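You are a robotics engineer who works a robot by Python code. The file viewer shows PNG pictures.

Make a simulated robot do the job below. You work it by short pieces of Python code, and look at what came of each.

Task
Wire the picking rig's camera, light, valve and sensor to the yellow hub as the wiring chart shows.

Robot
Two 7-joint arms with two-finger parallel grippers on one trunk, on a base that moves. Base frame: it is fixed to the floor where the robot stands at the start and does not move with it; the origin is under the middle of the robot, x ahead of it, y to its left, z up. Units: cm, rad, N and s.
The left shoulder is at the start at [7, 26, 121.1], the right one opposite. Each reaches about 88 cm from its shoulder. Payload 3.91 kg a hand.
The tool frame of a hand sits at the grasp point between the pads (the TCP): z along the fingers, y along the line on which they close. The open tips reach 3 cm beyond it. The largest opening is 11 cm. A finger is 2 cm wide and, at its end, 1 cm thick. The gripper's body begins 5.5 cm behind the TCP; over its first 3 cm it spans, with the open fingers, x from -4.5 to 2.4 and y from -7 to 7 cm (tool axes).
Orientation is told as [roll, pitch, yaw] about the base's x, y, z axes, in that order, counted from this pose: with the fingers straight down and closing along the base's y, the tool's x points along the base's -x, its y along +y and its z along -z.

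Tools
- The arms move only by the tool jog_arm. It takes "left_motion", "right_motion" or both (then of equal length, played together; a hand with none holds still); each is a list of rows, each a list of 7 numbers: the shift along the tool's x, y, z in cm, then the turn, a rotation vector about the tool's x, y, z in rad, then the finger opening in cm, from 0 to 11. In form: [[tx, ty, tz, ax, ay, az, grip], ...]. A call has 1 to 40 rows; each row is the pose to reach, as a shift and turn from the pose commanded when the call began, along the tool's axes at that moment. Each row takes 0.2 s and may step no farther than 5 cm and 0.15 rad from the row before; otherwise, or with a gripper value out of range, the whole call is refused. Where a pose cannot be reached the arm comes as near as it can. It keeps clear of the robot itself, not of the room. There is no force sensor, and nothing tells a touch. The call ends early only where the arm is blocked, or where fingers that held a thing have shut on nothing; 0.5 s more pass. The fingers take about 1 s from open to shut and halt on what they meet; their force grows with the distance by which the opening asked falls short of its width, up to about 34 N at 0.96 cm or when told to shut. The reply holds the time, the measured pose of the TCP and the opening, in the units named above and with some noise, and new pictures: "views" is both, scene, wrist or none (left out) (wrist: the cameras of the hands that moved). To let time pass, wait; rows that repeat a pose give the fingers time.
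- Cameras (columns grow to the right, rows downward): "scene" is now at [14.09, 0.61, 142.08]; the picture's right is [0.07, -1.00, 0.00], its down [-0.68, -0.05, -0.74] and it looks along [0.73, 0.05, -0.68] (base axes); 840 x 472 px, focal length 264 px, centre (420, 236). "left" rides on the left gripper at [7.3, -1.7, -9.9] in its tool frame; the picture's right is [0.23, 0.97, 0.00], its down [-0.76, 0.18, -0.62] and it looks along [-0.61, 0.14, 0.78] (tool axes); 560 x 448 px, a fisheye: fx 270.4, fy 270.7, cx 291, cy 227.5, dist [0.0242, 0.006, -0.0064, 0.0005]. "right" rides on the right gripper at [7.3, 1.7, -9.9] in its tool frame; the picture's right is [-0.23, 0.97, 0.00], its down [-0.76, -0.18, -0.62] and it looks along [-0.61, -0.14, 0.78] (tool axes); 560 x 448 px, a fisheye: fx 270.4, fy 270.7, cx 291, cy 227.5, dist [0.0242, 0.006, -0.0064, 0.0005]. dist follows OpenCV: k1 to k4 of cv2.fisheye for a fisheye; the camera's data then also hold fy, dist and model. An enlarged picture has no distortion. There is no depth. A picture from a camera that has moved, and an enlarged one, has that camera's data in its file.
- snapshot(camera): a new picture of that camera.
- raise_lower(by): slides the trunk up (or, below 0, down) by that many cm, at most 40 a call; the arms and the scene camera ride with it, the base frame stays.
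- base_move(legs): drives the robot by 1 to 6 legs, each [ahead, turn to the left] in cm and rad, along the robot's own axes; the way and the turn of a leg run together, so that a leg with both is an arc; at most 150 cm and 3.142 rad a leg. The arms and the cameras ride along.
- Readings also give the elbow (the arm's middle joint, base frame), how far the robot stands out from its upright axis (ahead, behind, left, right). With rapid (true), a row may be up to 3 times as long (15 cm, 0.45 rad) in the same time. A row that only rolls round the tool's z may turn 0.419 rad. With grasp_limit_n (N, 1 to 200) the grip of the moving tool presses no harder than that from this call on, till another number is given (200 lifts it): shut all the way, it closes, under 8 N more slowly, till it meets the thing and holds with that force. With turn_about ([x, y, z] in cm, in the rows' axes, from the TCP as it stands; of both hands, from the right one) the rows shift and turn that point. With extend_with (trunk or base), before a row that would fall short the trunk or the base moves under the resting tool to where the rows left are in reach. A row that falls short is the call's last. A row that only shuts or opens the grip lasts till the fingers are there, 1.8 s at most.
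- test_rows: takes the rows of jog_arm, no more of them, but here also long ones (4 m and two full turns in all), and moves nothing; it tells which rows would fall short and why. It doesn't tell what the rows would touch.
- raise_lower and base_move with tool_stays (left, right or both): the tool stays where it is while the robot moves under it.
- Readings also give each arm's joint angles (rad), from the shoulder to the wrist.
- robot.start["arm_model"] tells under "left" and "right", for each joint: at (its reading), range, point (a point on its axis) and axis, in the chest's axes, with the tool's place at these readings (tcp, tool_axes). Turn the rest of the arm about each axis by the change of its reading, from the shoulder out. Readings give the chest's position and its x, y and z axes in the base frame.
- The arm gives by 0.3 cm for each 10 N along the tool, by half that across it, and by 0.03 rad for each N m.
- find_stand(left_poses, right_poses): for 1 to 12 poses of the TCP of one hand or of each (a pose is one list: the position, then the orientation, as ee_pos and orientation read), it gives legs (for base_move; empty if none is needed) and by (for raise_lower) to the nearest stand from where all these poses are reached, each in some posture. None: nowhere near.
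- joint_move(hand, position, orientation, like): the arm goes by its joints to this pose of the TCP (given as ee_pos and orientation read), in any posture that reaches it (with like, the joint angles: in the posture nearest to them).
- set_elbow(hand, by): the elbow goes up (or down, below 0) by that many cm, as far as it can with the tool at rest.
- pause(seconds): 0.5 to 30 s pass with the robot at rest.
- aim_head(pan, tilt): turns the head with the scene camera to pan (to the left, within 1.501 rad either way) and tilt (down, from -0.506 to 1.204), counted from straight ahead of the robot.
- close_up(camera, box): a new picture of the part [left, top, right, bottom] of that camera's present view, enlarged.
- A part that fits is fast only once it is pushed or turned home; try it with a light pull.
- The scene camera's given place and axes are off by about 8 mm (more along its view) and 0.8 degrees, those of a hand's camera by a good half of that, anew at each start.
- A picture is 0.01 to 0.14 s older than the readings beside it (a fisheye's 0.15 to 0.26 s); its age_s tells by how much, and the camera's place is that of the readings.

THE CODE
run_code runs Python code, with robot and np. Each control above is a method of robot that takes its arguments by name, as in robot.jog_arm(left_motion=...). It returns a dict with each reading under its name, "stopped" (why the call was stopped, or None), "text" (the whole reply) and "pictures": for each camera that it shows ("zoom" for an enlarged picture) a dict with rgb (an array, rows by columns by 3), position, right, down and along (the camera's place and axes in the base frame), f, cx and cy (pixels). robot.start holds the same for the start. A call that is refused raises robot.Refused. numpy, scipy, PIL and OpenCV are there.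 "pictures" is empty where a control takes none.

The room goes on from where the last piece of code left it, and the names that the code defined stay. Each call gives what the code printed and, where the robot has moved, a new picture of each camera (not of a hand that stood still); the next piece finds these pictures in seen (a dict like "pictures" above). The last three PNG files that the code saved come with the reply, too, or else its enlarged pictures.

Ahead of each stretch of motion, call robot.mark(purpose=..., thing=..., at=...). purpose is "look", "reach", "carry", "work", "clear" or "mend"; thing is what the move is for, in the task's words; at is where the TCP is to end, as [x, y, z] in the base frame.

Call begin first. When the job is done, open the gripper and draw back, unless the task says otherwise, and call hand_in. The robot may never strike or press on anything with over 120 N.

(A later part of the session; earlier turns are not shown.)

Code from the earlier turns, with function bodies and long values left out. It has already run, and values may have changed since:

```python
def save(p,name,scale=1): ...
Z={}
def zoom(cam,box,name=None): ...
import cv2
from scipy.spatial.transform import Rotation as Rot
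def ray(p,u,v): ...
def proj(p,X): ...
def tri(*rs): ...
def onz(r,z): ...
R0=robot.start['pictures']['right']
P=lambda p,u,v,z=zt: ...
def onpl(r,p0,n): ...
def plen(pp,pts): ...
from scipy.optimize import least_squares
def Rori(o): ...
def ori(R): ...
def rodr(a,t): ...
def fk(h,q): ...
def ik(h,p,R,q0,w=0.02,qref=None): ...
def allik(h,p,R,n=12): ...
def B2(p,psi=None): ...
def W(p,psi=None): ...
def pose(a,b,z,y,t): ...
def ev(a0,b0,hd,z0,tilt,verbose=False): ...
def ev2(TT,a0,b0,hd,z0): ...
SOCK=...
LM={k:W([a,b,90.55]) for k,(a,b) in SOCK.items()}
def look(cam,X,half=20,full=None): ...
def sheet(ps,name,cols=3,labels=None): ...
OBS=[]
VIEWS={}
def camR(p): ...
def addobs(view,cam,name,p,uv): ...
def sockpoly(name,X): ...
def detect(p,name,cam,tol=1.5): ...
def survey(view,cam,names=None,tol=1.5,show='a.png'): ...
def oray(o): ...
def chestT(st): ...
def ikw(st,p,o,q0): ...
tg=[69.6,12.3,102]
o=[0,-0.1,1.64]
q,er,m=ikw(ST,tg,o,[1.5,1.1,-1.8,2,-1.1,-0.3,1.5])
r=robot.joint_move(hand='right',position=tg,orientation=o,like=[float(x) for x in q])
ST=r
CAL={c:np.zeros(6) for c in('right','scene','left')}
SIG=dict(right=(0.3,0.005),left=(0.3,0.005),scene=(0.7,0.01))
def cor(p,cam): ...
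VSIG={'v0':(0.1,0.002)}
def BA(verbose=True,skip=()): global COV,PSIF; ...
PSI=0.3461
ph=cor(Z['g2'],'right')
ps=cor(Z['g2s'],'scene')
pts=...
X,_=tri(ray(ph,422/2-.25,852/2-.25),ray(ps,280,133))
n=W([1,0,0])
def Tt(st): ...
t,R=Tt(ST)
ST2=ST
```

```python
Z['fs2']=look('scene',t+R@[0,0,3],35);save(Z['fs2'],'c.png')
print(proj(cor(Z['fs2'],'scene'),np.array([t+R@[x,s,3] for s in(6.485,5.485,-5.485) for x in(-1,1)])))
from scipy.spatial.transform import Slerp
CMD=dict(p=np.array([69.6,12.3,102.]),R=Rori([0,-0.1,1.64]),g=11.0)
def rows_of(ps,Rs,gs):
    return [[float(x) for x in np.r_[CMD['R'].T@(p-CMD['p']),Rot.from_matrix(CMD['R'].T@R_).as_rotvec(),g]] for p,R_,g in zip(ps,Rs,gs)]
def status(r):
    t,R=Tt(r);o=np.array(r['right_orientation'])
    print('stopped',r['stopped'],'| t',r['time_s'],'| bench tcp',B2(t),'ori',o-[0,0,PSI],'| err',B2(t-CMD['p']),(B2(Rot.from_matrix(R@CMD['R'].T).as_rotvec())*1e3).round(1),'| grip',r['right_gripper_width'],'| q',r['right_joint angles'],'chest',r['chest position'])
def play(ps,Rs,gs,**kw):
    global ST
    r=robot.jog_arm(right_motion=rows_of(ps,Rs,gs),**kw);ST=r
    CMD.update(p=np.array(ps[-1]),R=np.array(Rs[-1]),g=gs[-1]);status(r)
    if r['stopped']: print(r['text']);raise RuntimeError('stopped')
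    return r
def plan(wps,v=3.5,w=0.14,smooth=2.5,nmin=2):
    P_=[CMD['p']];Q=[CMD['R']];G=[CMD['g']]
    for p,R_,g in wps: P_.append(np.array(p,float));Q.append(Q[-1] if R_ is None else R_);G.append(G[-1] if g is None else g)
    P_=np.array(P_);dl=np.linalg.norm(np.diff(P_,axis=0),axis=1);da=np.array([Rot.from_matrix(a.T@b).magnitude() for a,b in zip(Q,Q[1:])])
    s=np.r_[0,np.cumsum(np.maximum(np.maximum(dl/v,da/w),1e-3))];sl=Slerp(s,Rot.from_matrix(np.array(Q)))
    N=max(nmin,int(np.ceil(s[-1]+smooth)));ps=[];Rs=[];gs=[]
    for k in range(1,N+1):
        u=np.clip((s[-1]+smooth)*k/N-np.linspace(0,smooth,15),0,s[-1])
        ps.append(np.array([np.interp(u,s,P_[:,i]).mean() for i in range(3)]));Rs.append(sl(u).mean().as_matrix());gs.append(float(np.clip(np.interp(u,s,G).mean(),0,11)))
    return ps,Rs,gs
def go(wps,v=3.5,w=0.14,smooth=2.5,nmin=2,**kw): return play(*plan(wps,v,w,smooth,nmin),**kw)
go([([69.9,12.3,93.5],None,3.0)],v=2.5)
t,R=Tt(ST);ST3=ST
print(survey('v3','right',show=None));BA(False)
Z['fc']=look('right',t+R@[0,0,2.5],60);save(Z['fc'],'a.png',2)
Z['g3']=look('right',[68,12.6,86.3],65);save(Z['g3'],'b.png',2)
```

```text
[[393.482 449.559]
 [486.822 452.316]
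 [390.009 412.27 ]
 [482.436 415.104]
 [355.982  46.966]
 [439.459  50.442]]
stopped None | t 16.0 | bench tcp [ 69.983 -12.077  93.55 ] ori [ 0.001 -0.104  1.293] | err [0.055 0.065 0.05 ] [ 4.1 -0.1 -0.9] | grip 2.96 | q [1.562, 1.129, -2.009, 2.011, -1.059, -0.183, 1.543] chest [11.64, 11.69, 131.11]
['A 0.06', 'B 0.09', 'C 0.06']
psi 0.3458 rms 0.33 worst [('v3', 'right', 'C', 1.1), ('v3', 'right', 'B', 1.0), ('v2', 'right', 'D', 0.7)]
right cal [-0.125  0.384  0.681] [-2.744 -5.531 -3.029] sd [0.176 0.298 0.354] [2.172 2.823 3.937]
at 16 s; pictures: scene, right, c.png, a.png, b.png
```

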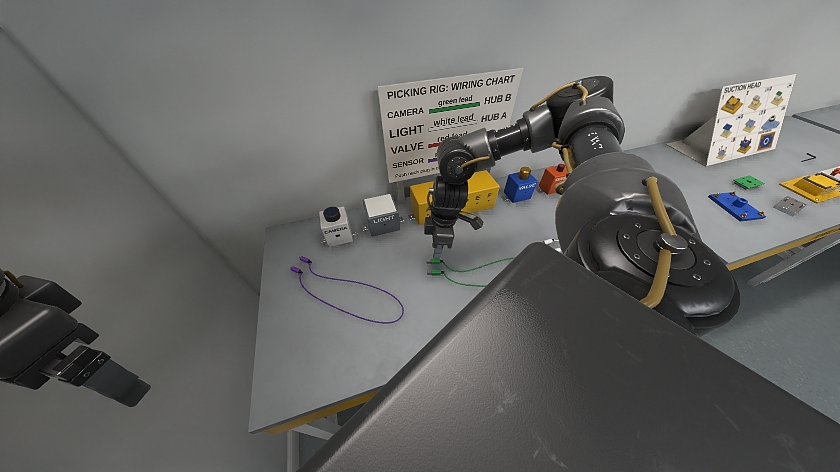

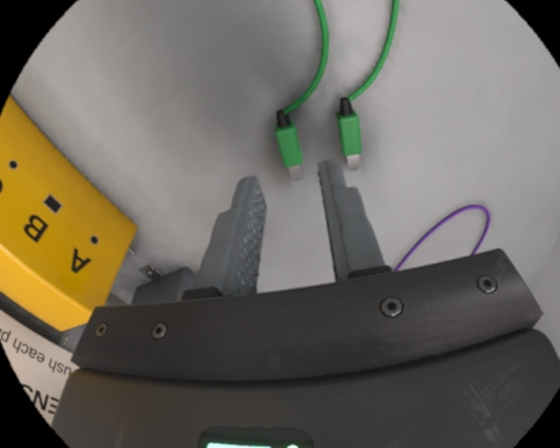

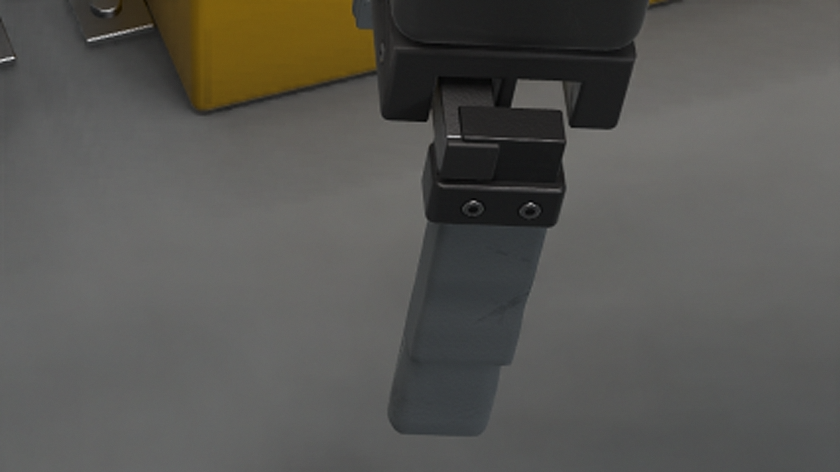

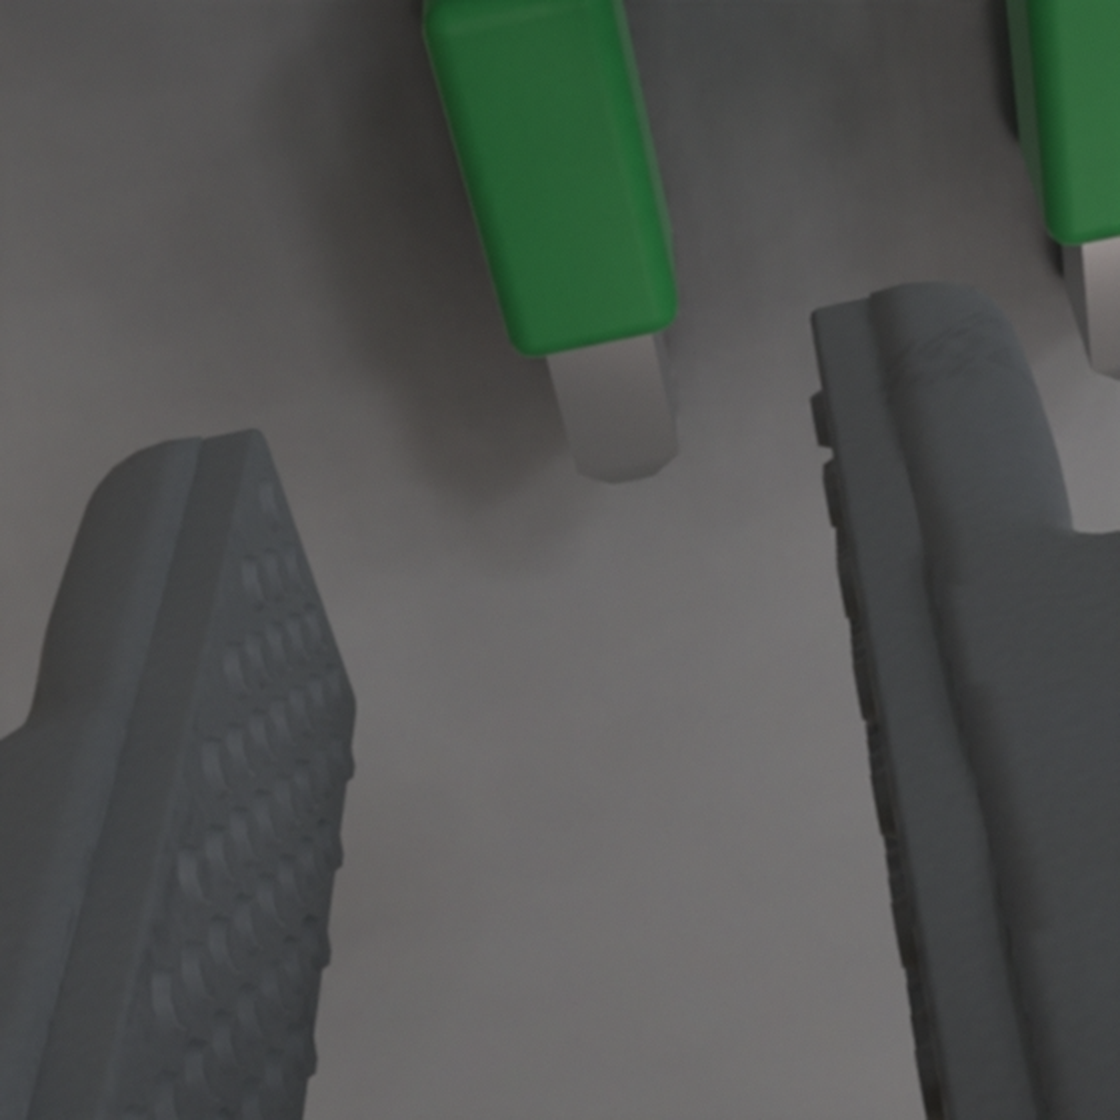

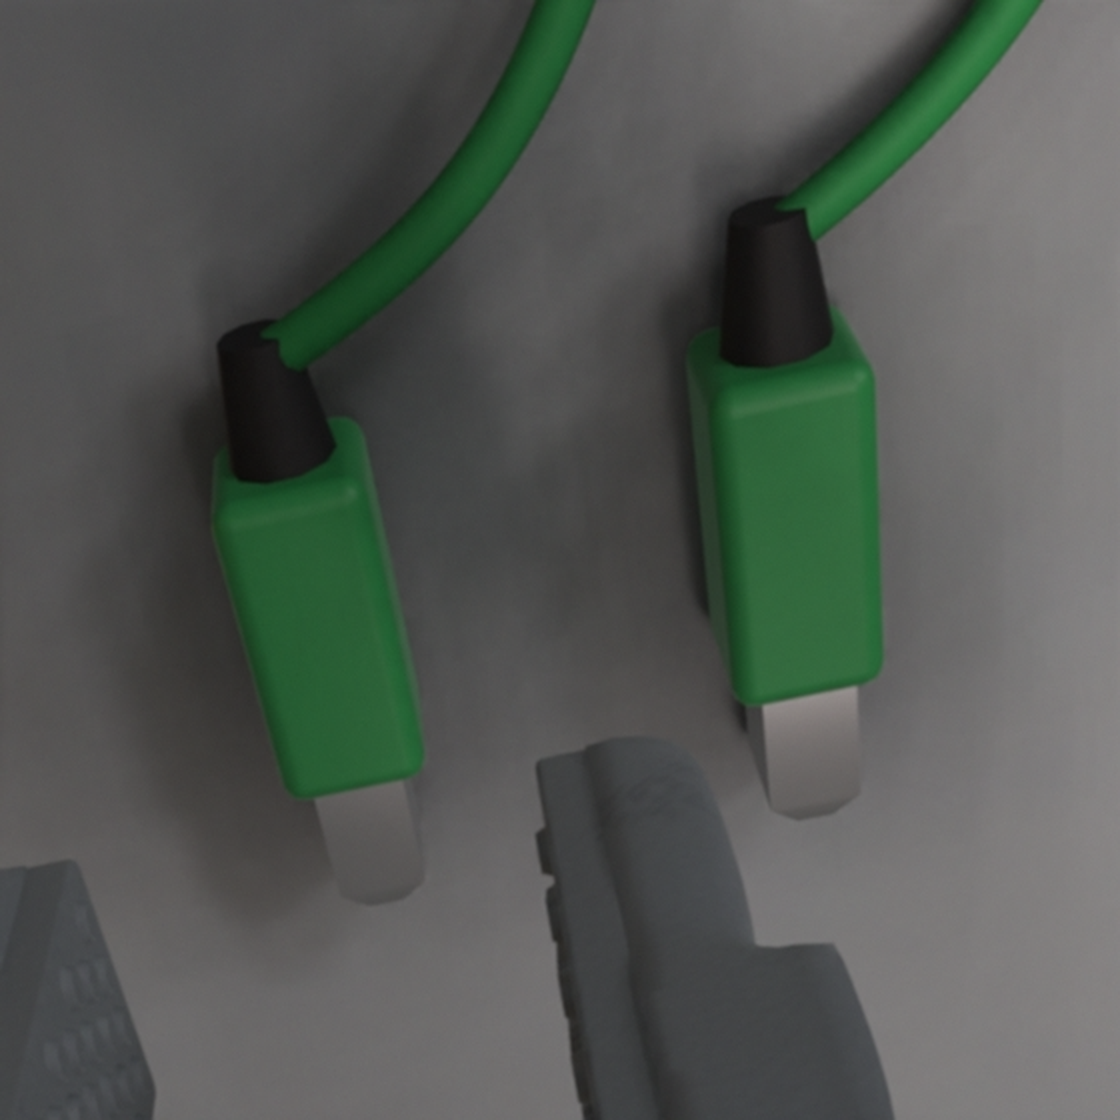

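```python
def cdir(p,uv):
    x=np.array([(uv[0]-p['cx'])/p['f'],(uv[1]-p['cy'])/p['f'],1.]);return x/np.linalg.norm(x)
h2=lambda u,v:(u/2-.25,v/2-.25)
FO=[(cdir(Z['fa'],(336,308)),-1,-1,10.97),(cdir(Z['fa'],(238,130)),1,-1,10.97),(cdir(Z['fb'],(279,332)),-1,1,10.97),(cdir(Z['fb'],(286,122)),1,1,10.97),
    (cdir(Z['fc'],h2(260,427)),1,-1,2.96),(cdir(Z['fc'],h2(358,704)),-1,-1,2.96),(cdir(Z['fc'],h2(810,310)),1,1,2.96)]
for st,p in((ST2,Z['fa']),(ST3,Z['fc'])):
    t,R=Tt(st);print(R.T@(p['position']-t),(R.T@camR(p)).T.round(4).tolist())
TC=np.mean([Tt(st)[1].T@(p['position']-Tt(st)[0]) for st,p in((ST2,Z['fa']),(ST3,Z['fc']),(robot.start,R0))],0)
RC=Rot.from_matrix(np.array([Tt(st)[1].T@camR(p) for st,p in((ST2,Z['fa']),(ST3,Z['fc']),(robot.start,R0))])).mean().as_matrix()
print(TC)
for k,(a,b) in pts.items():
    addobs('v2','right',k,Z['g2'],h2(*a));addobs('v2','scene',k,Z['g2s'],b);LM[k]=tri(ray(ph,*h2(*a)),ray(ps,*b))[0]
for k,a in {'far_tip_farside':(339,892),'far_tip_nearside':(424,880),'far_base_far':(315,798),'far_base_near':(405,780),'near_tip_far':(771,809),'near_tip_near':(860,794)}.items(): addobs('v3','right',k,Z['g3'],h2(*a))
FP=np.array([0.97,0.06,3.0]);DROP=set()
def BA(verbose=True,skip=()):
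    global PSIF,FP,VOFF
    ob=[o for o in OBS if o['view'] not in skip]
    names=[k for k in LM if any(o['name']==k for o in ob)];vs=sorted({(o['view'],o['cam']) for o in ob});cams=list(CAL)
    x0=np.r_[np.concatenate([CAL[c] for c in cams]),np.zeros(6*len(vs)),np.concatenate([LM[k] for k in names]),FP,PSI]
    iv=np.array([vs.index((o['view'],o['cam'])) for o in ob]);il=np.array([names.index(o['name']) for o in ob]);ic=np.array([cams.index(v[1]) for v in vs])
    D=np.array([o['d'] for o in ob]);t0=np.array([VIEWS[v][0] for v in vs]);Rv=np.array([VIEWS[v][1] for v in vs])
    sg=np.array([0.0004 if o['name'] in SOCK else 0.001 for o in ob])[:,None]
    cs=np.concatenate([np.repeat(SIG[c],3) for c in cams]);vsg=np.concatenate([np.repeat(VSIG.get(v[0],(0.035,0.0012)),3) for v in vs])
    hub=[names.index(k) for k in 'ABCDEF'];so=[names.index(k) for k in SOCK if k in names]
    FD=np.array([o[0] for o in FO]);FS=np.array([o[1:] for o in FO])
    def f(x):
        C=x[:18].reshape(3,6);V=x[18:18+6*len(vs)].reshape(-1,6);L=x[18+6*len(vs):-4].reshape(-1,3);E=C[ic]+V;fp=x[-4:-1]
        t=t0+np.einsum('nij,nj->ni',Rv,E[:,:3]);R=Rv@Rot.from_rotvec(E[:,3:]).as_matrix()
        d=np.einsum('nji,nj->ni',R[iv],L[il]-t[iv]);d/=np.linalg.norm(d,axis=1)[:,None]
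        Lb=B2(L,x[-1])
        X=np.stack([FS[:,0]*fp[0],FS[:,1]*(FS[:,2]/2+fp[1]),np.full(len(FS),fp[2])],1)
        df=(X-TC-RC@C[0,:3])@(RC@Rot.from_rotvec(C[0,3:]).as_matrix());df/=np.linalg.norm(df,axis=1)[:,None]
        return np.r_[((d-D)/sg).ravel(),x[:18]/cs,V.ravel()/vsg,np.diff(L[hub],2,axis=0).ravel()/0.005,(L[so,2]-L[so,2].mean())/0.02,(Lb[hub,0]-Lb[hub,0].mean())/0.01,(Lb[so,0]-Lb[hub,0].mean())/0.05,(fp-[0.97,0.06,3.0])/[0.1,0.1,0.2],((df-FD)/0.002).ravel()]
    s=least_squares(f,x0,x_scale='jac',loss='soft_l1',f_scale=2);x=s.x
    sd=np.sqrt(np.diag(np.linalg.pinv(s.jac.T@s.jac)))
    for i,c in enumerate(cams): CAL[c]=x[6*i:6*i+6]
    L=x[18+6*len(vs):-4].reshape(-1,3);sl=sd[18+6*len(vs):-4].reshape(-1,3);FP=x[-4:-1]
    for k,X in zip(names,L): LM[k]=X
    VOFF=dict(zip(vs,x[18:18+6*len(vs)].reshape(-1,6)))
    PSIF=x[-1];res=np.linalg.norm(s.fun[:3*len(ob)].reshape(-1,3),axis=1)
    print('psi',round(PSIF,4),'rms',np.sqrt((res**2).mean()).round(2),'worst',[(ob[i]['view'],ob[i]['cam'],ob[i]['name'],round(float(res[i]),1)) for i in np.argsort(-res)[:3]])
    print('right cal',CAL['right'][:3],CAL['right'][3:]*1e3,'sd',sd[:3],sd[3:6]*1e3,'finger',FP,sd[-4:-1],np.abs(s.fun[-3*len(FO):]).max().round(2),'B',B2(LM['B']))
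    if verbose:
        print('scene cal',CAL['scene'])
        for k,X,s_ in zip(names,L,sl): print(k,B2(X) if k in SOCK else X,s_)
        for v,e_ in VOFF.items(): print(v,e_[:3],e_[3:]*1e3)
SIG['right']=(0.4,0.005)
BA()
t,R=Tt(ST)
Z['fs3']=look('scene',t+R@[0,0,5],35);save(Z['fs3'],'c.png')
print(proj(cor(Z['fs3'],'scene'),np.array([t+R@[x,s,FP[2]] for s in(2.5,1.54,-1.54) for x in(-1,1)])))
```

```text
[  7.254   1.763 -10.039] [[-0.2276, 0.9738, -0.0002], [-0.762, -0.1783, -0.6225], [-0.6062, -0.1415, 0.7826]]
[  7.272   1.738 -10.007] [[-0.2263, 0.9741, 0.0002], [-0.7628, -0.1771, -0.622], [-0.6058, -0.1409, 0.783]]
[ 7.315  1.749 -9.99 ]
psi 0.3474 rms 0.31 worst [('v3', 'right', 'B', 1.1), ('v3', 'right', 'C', 0.8), ('v3', 'right', 'A', 0.7)]
right cal [ 0.057 -0.013  0.979] [-2.499 -6.356 -4.052] sd [0.033 0.12  0.162] [1.706 2.08  2.032] finger [0.971 0.081 2.911] [0.014 0.023 0.188] 0.44 B [ 86.296 -19.367  89.62 ]
scene cal [ 0.081  0.378 -0.681 -0.004 -0.002  0.007]
cam [86.248 14.828 89.62 ] [0.088 0.066 0.2  ]
light [86.276 -0.136 89.621] [0.058 0.061 0.199]
A [ 86.29  -14.867  89.62 ] [0.056 0.068 0.199]
B [ 86.296 -19.367  89.62 ] [0.063 0.071 0.199]
C [ 86.302 -23.866  89.62 ] [0.073 0.075 0.199]
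D [ 86.308 -28.366  89.619] [0.084 0.08  0.199]
E [ 86.314 -32.866  89.619] [0.096 0.085 0.199]
F [ 86.32  -37.366  89.619] [0.109 0.092 0.199]
valve [ 86.348 -52.14   89.621] [0.159 0.118 0.2  ]
sens [ 86.363 -67.152  89.621] [0.214 0.154 0.2  ]
far_tip_farside [70.174 15.251 86.38 ] [0.042 0.077 0.213]
far_tip_nearside [69.375 15.218 86.423] [0.041 0.076 0.212]
far_base_far [70.221 14.158 86.467] [0.042 0.075 0.215]
far_base_near [69.408 14.13  86.441] [0.041 0.075 0.214]
near_tip_far [66.176 15.03  86.394] [0.044 0.073 0.209]
near_tip_near [65.389 14.992 86.423] [0.046 0.073 0.208]
('v0', 'scene') [-0.008  0.002 -0.046] [ 0.104 -0.15   0.367]
('v1', 'right') [-0.011  0.001 -0.006] [-0.112 -1.274  0.527]
('v1', 'scene') [0.001 0.    0.001] [-0.056  0.004 -0.083]
('v2', 'right') [-0.012  0.024  0.023] [-0.086  0.633 -4.398]
('v2', 'scene') [0.    0.    0.003] [-0.037  0.025  0.045]
('v3', 'right') [ 0.015 -0.019 -0.01 ] [-0.04  -0.039  1.707]
[[400.44  237.047]
 [484.07  239.674]
 [397.739 204.446]
 [480.678 207.133]
 [389.371 103.438]
 [470.166 106.304]]
at 16 s; pictures: c.png
```

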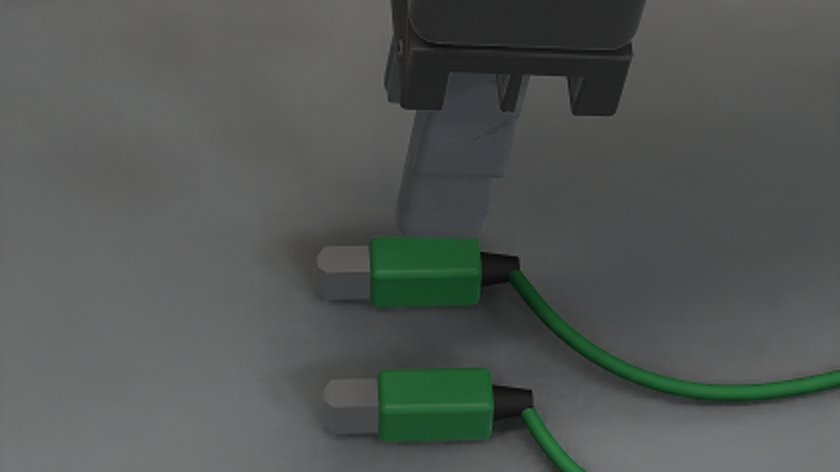

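```python
PSI=0.3474
def boxe(x0,x1,w,h):
    c=np.array([[x,y*w/2,z*h/2] for x in(x0,x1) for y,z in[(-1,-1),(1,-1),(1,1),(-1,1)]])
    return [c[[0,1,2,3,0]],c[[4,5,6,7,4]]]+[c[[i,i+4]] for i in range(4)]
# plug frame: origin at the middle of the body's front face, x toward the tip
GREEN=boxe(-2.7,0,1.6,1.2)+boxe(0,1.1,1.2,0.8)+boxe(1.3,1.3,0.8,0.4)[:1]
def overlay(p,cam,items,scale=2):
    pc=cor(p,cam);im=cv2.resize(p['rgb'].astype(np.uint8),None,fx=scale,fy=scale,interpolation=cv2.INTER_CUBIC)
    for lines,t,R,col in items:
        for l in lines:
            uv=(proj(pc,np.array(l)@R.T+t)+.5)*scale-.5
            cv2.polylines(im,[np.round(uv*16).astype(np.int32)],False,col,1,cv2.LINE_AA,4)
    return im
Rz=lambda a:rodr([0,0,1],a);Rx=lambda a:rodr([1,0,0],a);Ry=lambda a:rodr([0,1,0],a)
gy=1.625
gf=(LM['far_base_far']+LM['far_base_near'])/2;gf[2]=85.83
gn=gf+(LM['near_tip_far']+LM['near_tip_near']-LM['far_tip_farside']-LM['far_tip_nearside'])/2
Rg=Rz(gy)@Rx(np.pi/2);print(gf,gn)
it=[(GREEN,gf,Rg,(255,255,0)),(GREEN,gn,Rg,(255,255,0))]
sheet([overlay(Z['g3'],'right',it)],'a.png');sheet([overlay(Z['g2s'],'scene',it)],'b.png')
```

```text
[69.815 14.144 85.83 ] [65.823 13.921 85.836]
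at 16 s; pictures: a.png, b.png
```

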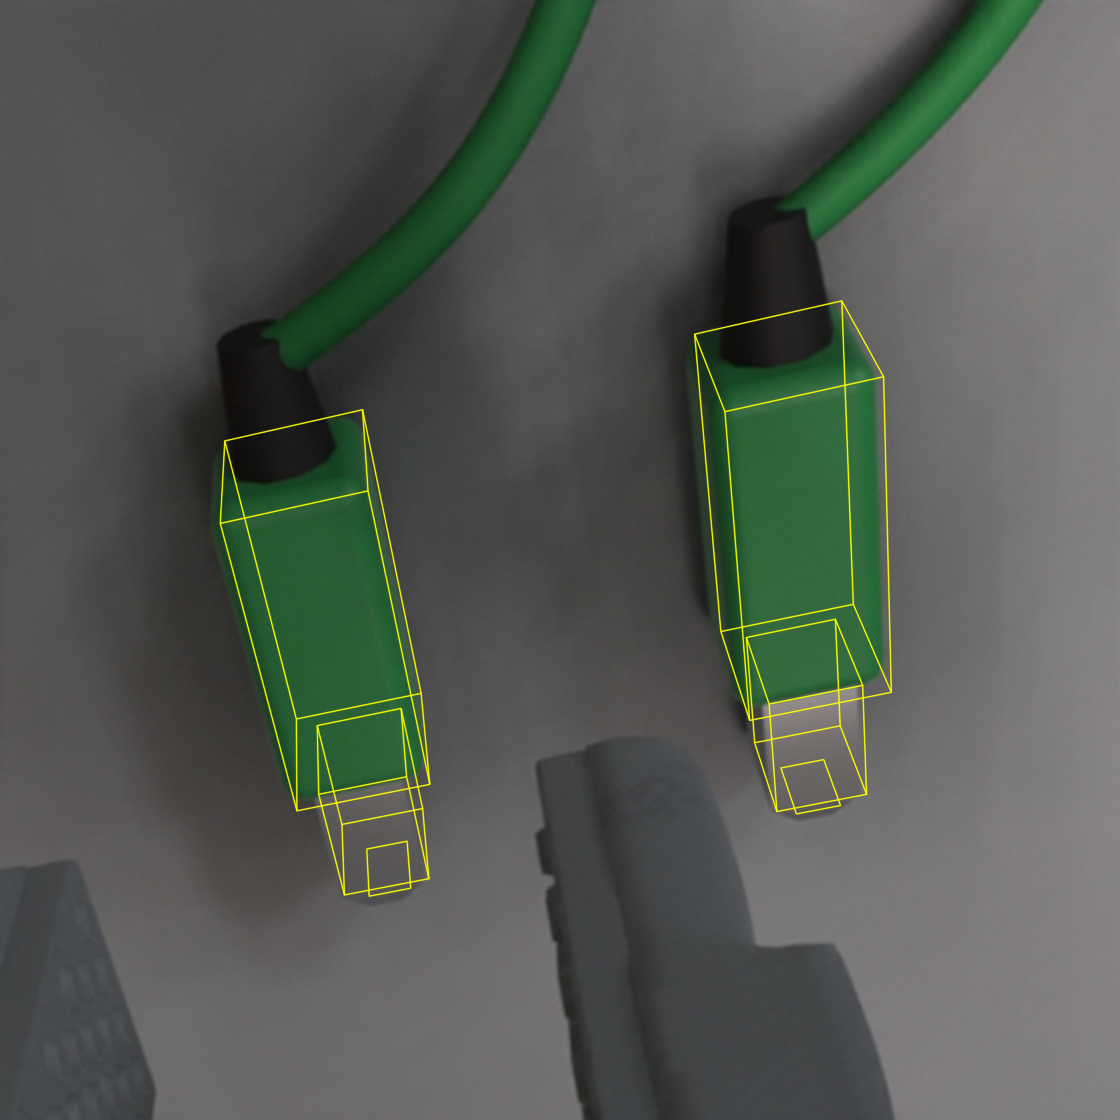

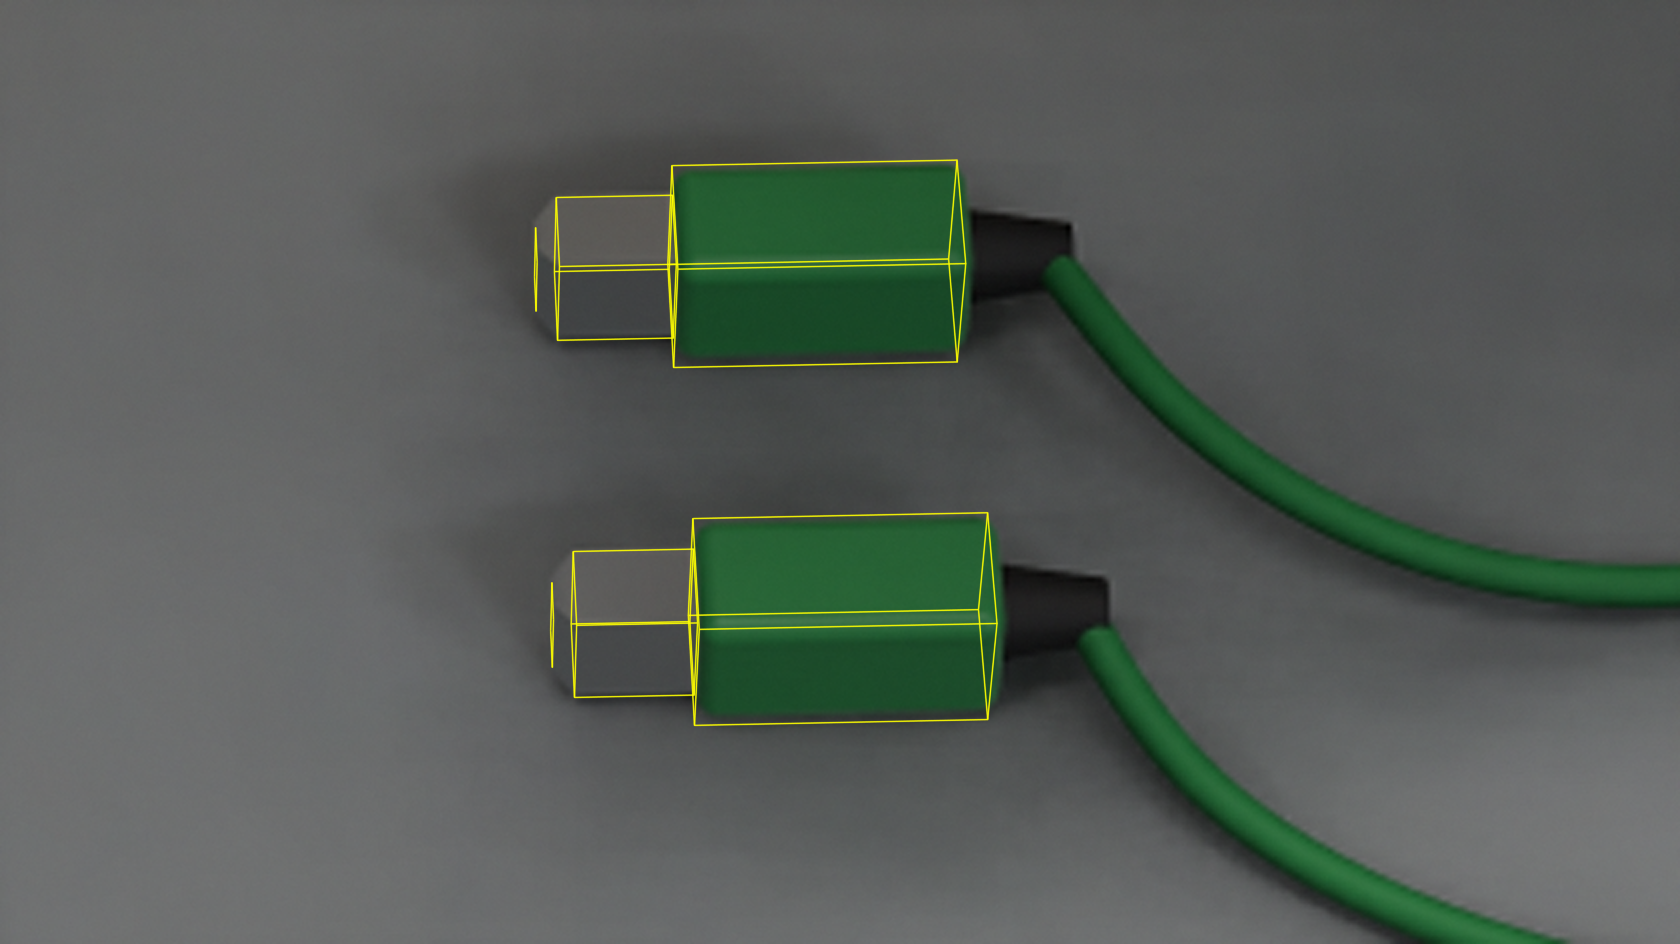

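```python
GREEN=boxe(-2.8,0,1.6,1.2)+boxe(0,1.1,1.2,0.8)+boxe(1.35,1.35,0.8,0.4)[:1]
ZT=85.03;TIP=2.91
def tipover(g0,yaw,side,op=3.0,along=-1.5):
    ax=np.array([np.cos(yaw),np.sin(yaw),0]);u=side*np.array([np.sin(yaw),-np.cos(yaw),0]);c=g0+ax*along;c[2]=ZT+TIP
    pt=lambda s,h:c+u*(s+op/2)+[0,0,h]
    Rn=Rori([0,0,yaw])
    ps,Rs,gs=plan([(pt(-1.15,2.2),Rn,op),(pt(-1.1,1.0),Rn,op)],v=1.5,smooth=2)
    for s,h in[(-0.85,1.0),(-0.62,1.02),(-0.4,1.2),(-0.2,1.36),(0.02,1.5),(0.26,1.6),(0.52,1.66),(0.75,1.67)]:
        ps.append(pt(s,h));Rs.append(Rn);gs.append(op)
    robot.mark(purpose='work',thing='green lead: tip its plug flat',at=[float(x) for x in ps[-1]])
    return play(ps,Rs,gs)
tipover(gf+[0.03,0,0],gy,1)
Z['g4']=look('right',gf+[1.4,-0.8,0],60);save(Z['g4'],'a.png',2)
Z['g4s']=look('scene',gf+[0,-0.8,0],35);save(Z['g4s'],'b.png')
```

```text
stopped None | t 19.0 | bench tcp [ 72.246 -12.599  89.71 ] ori [ 0.    -0.002  1.279] | err [ 0.038 -0.033  0.1  ] [ 1.9 -0.6  1. ] | grip 2.96 | q [1.513, 1.009, -2.066, 1.831, -1.047, -0.162, 1.52] chest [11.58, 11.62, 131.1]
at 19 s; pictures: scene, right, a.png, b.png
```

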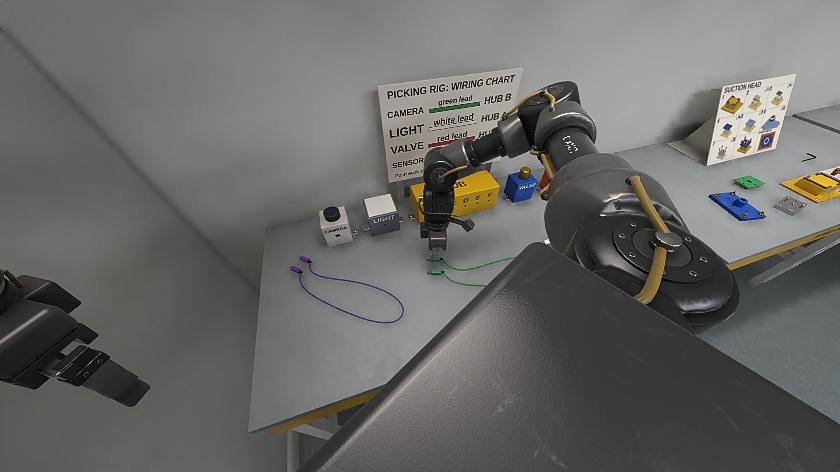

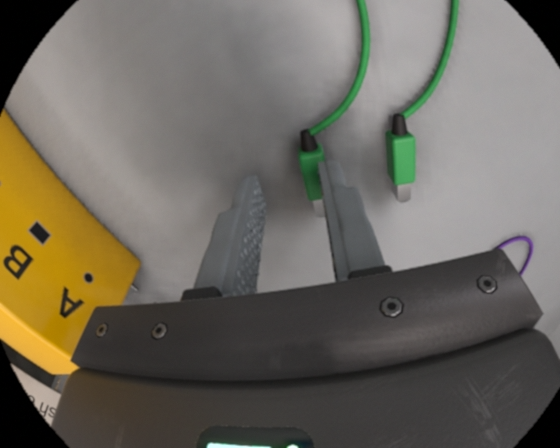

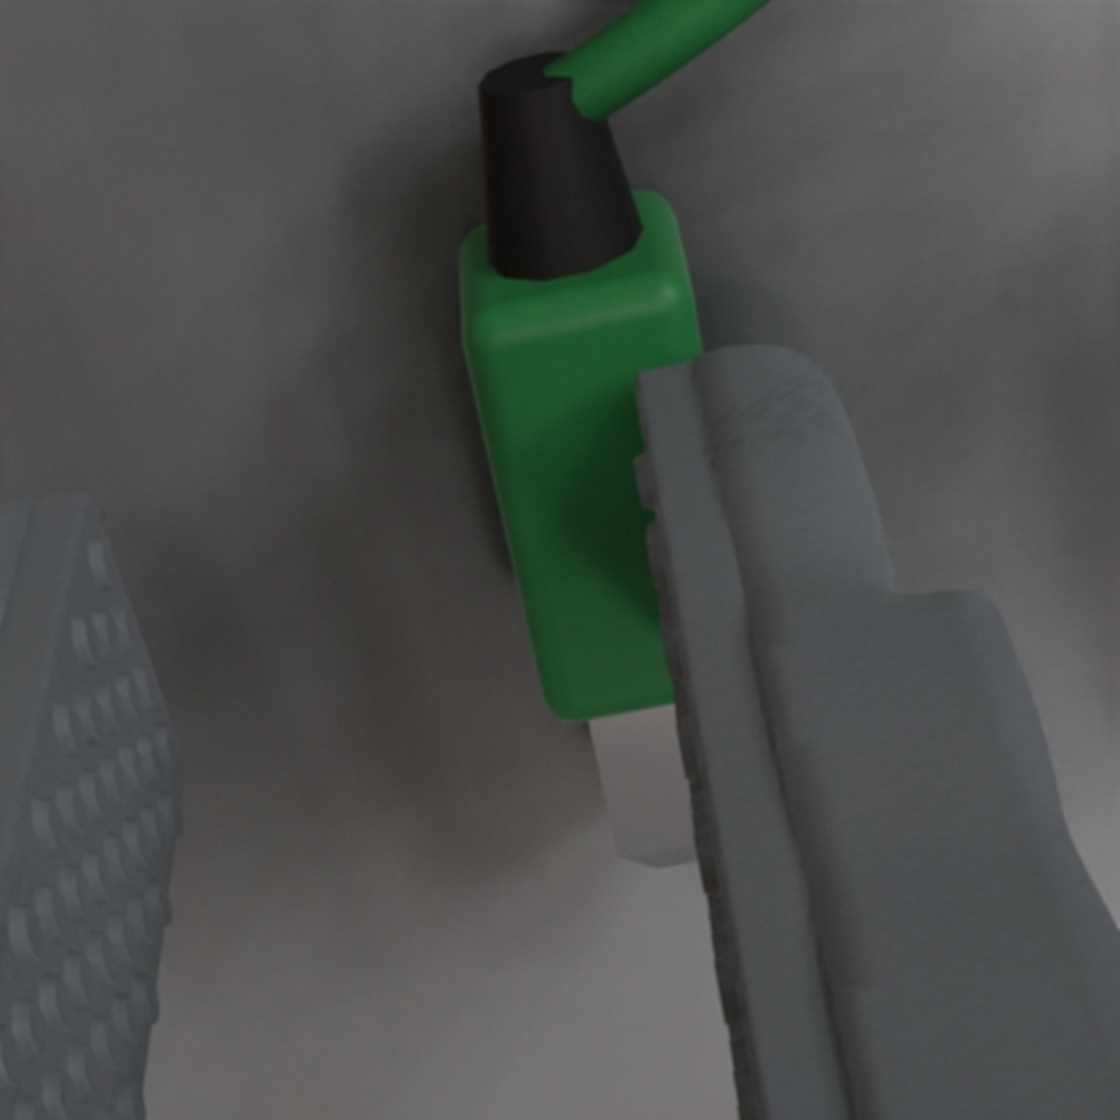

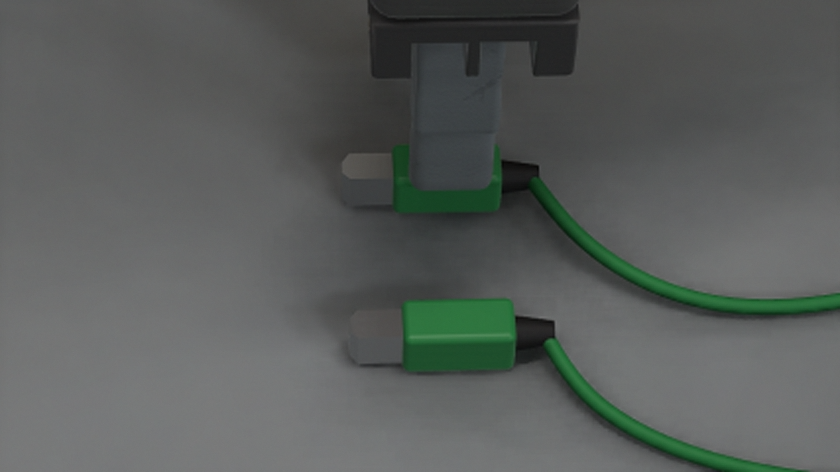

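```python
print(survey('v4','right',show=None));BA(False)
t,R=Tt(ST)
ph=cor(Z['g4'],'right');ps=cor(Z['g4s'],'scene')
print(tri(ray(ph,*h2(617,856)),ray(ps,350,154)),onz(ray(ph,*h2(617,856)),86.42),onz(ray(ph,*h2(588,720)),86.42),onz(ray(ps,350,154),86.42),onz(ray(ps,350,180),86.42),onz(ray(ps,392,179),86.42))
u=np.array([np.sin(gy),-np.cos(gy),0]);gf2=gf+u*0.92
def fingers(op): 
    return [np.array([[x,s*(op/2+y),z] for x,y,z in l]) for s in(-1,1) for l in([(1,.08,0),(1,.08,TIP),(-1,.08,TIP),(-1,.08,0)],[(1,.08,TIP),(1,1.05,TIP),(1,1.05,1)])]
it=[(GREEN,gf2,Rg,(255,255,0)),(GREEN,gn,Rg,(255,255,0)),(fingers(2.96),t,R,(0,255,255))]
sheet([overlay(Z['g4'],'right',it)],'a.png');sheet([overlay(Z['g4s'],'scene',it)],'b.png')
```

```text
['A 0.06', 'B 0.14']
psi 0.3474 rms 0.33 worst [('v3', 'right', 'B', 0.9), ('v4', 'right', 'B', 0.8), ('v3', 'right', 'C', 0.7)]
right cal [0.075 0.066 0.874] [-2.771 -7.548 -4.235] sd [0.032 0.126 0.169] [1.593 2.029 2.006] finger [0.97  0.081 2.78 ] [0.014 0.023 0.202] 0.42 B [ 86.292 -19.546  89.774]
(array([71.119, 15.25 , 86.463]), [0.02, 0.02]) [71.135 15.305 86.42 ] [71.19  14.215 86.42 ] [71.126 15.235 86.42 ] [70.296 15.221 86.42 ] [70.36  14.142 86.42 ]
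at 19 s; pictures: a.png, b.png
```

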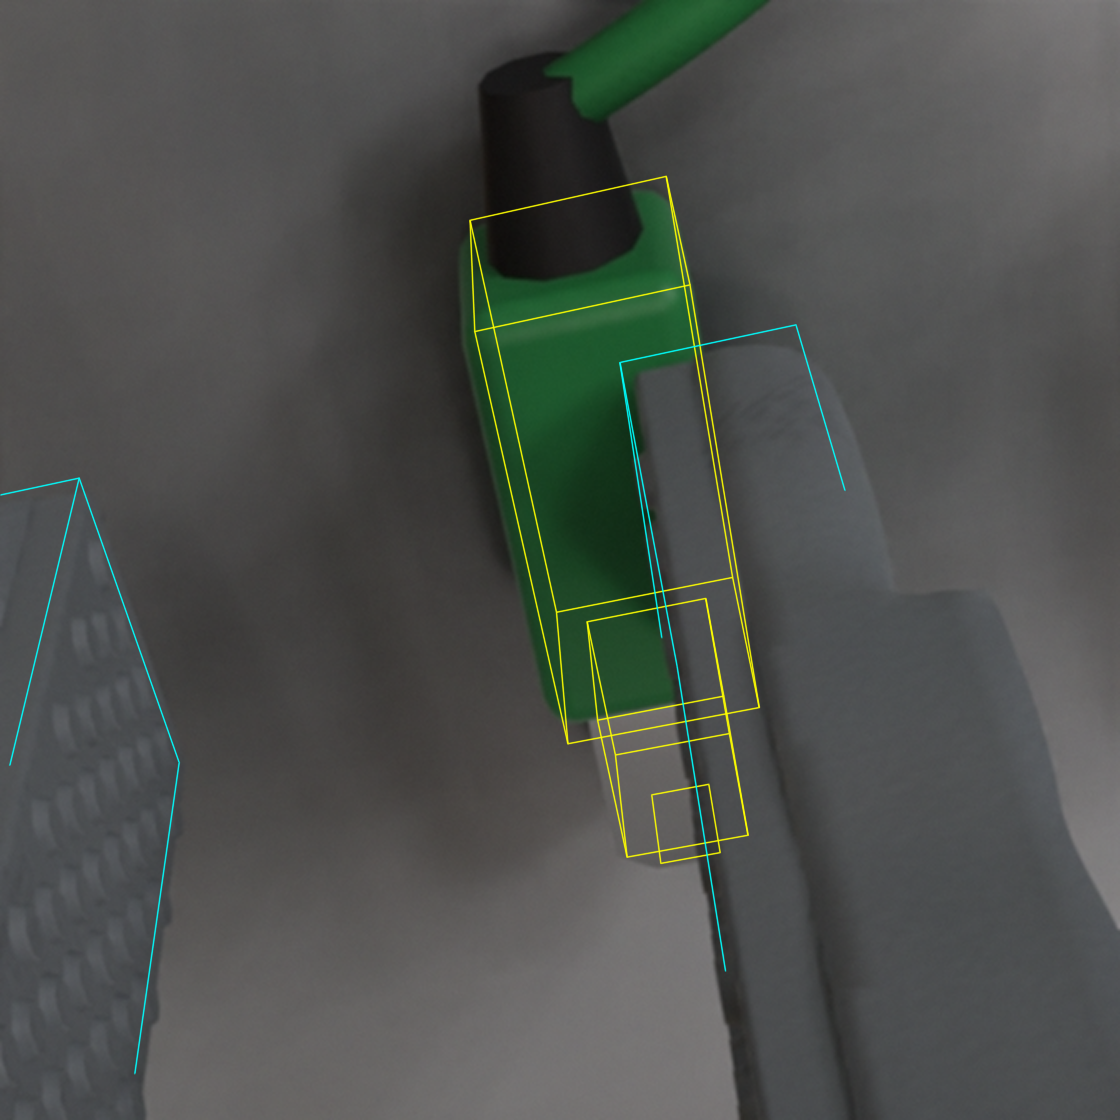

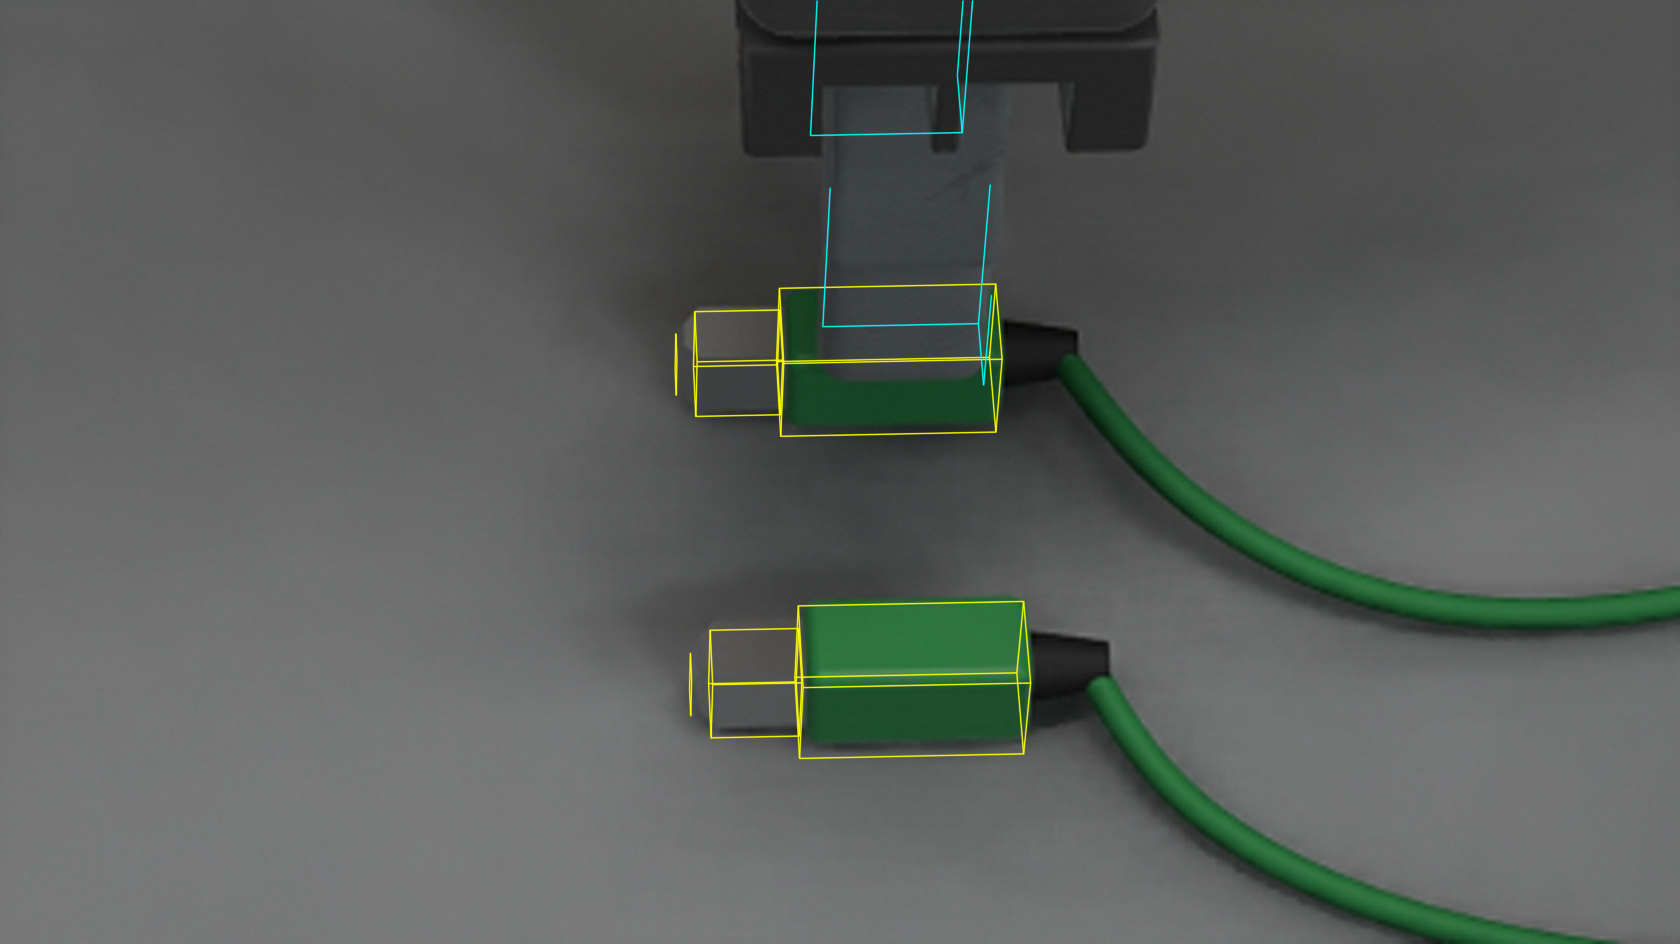

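```python
def rollover(g0,yaw,side,op=3.0,along=-1.5,pre=None,purpose='work'):
    ax=np.array([np.cos(yaw),np.sin(yaw),0]);u=side*np.array([np.sin(yaw),-np.cos(yaw),0]);c=g0+ax*along;c[2]=ZT+TIP
    pt=lambda x,h:c+u*(0.6+x-op/2)+[0,0,h]
    Rn=Rori([0,0,yaw]);ps,Rs,gs=[],[],[]
    if pre: ps,Rs,gs=plan([(pt(-0.42,2.6),Rn,op),(pt(-0.42,1.75),Rn,op)],v=1.5,smooth=2)
    for x,h in[(-0.42,1.52),(-0.36,1.42),(-0.18,1.41),(0.05,1.41),(0.3,1.37),(0.55,1.29),(0.8,1.17),(1.05,1.03),(1.35,0.95),(1.7,0.95),(2.05,0.95)]:
        ps.append(pt(x,h));Rs.append(Rn);gs.append(op)
    robot.mark(purpose=purpose,thing='green lead: roll its plug flat',at=[float(x) for x in ps[-1]])
    return play(ps,Rs,gs)
gf2=gf+u*0.97
rollover(gf2,gy,-1,purpose='mend')
Z['g5']=look('right',gf2+[-1.2,-0.8,0],60);save(Z['g5'],'a.png',2)
Z['g5s']=look('scene',gf+[-1,-0.8,0],35);save(Z['g5s'],'b.png')
```

```text
stopped None | t 21.6 | bench tcp [ 69.957 -11.845  88.86 ] ori [ 0.    -0.001  1.279] | err [ 0.103  0.009 -0.03 ] [ 1.  -0.3  1. ] | grip 2.96 | q [1.482, 1.005, -2.063, 1.901, -1.04, -0.22, 1.583] chest [11.55, 11.62, 131.1]
at 22 s; pictures: scene, right, a.png, b.png
```

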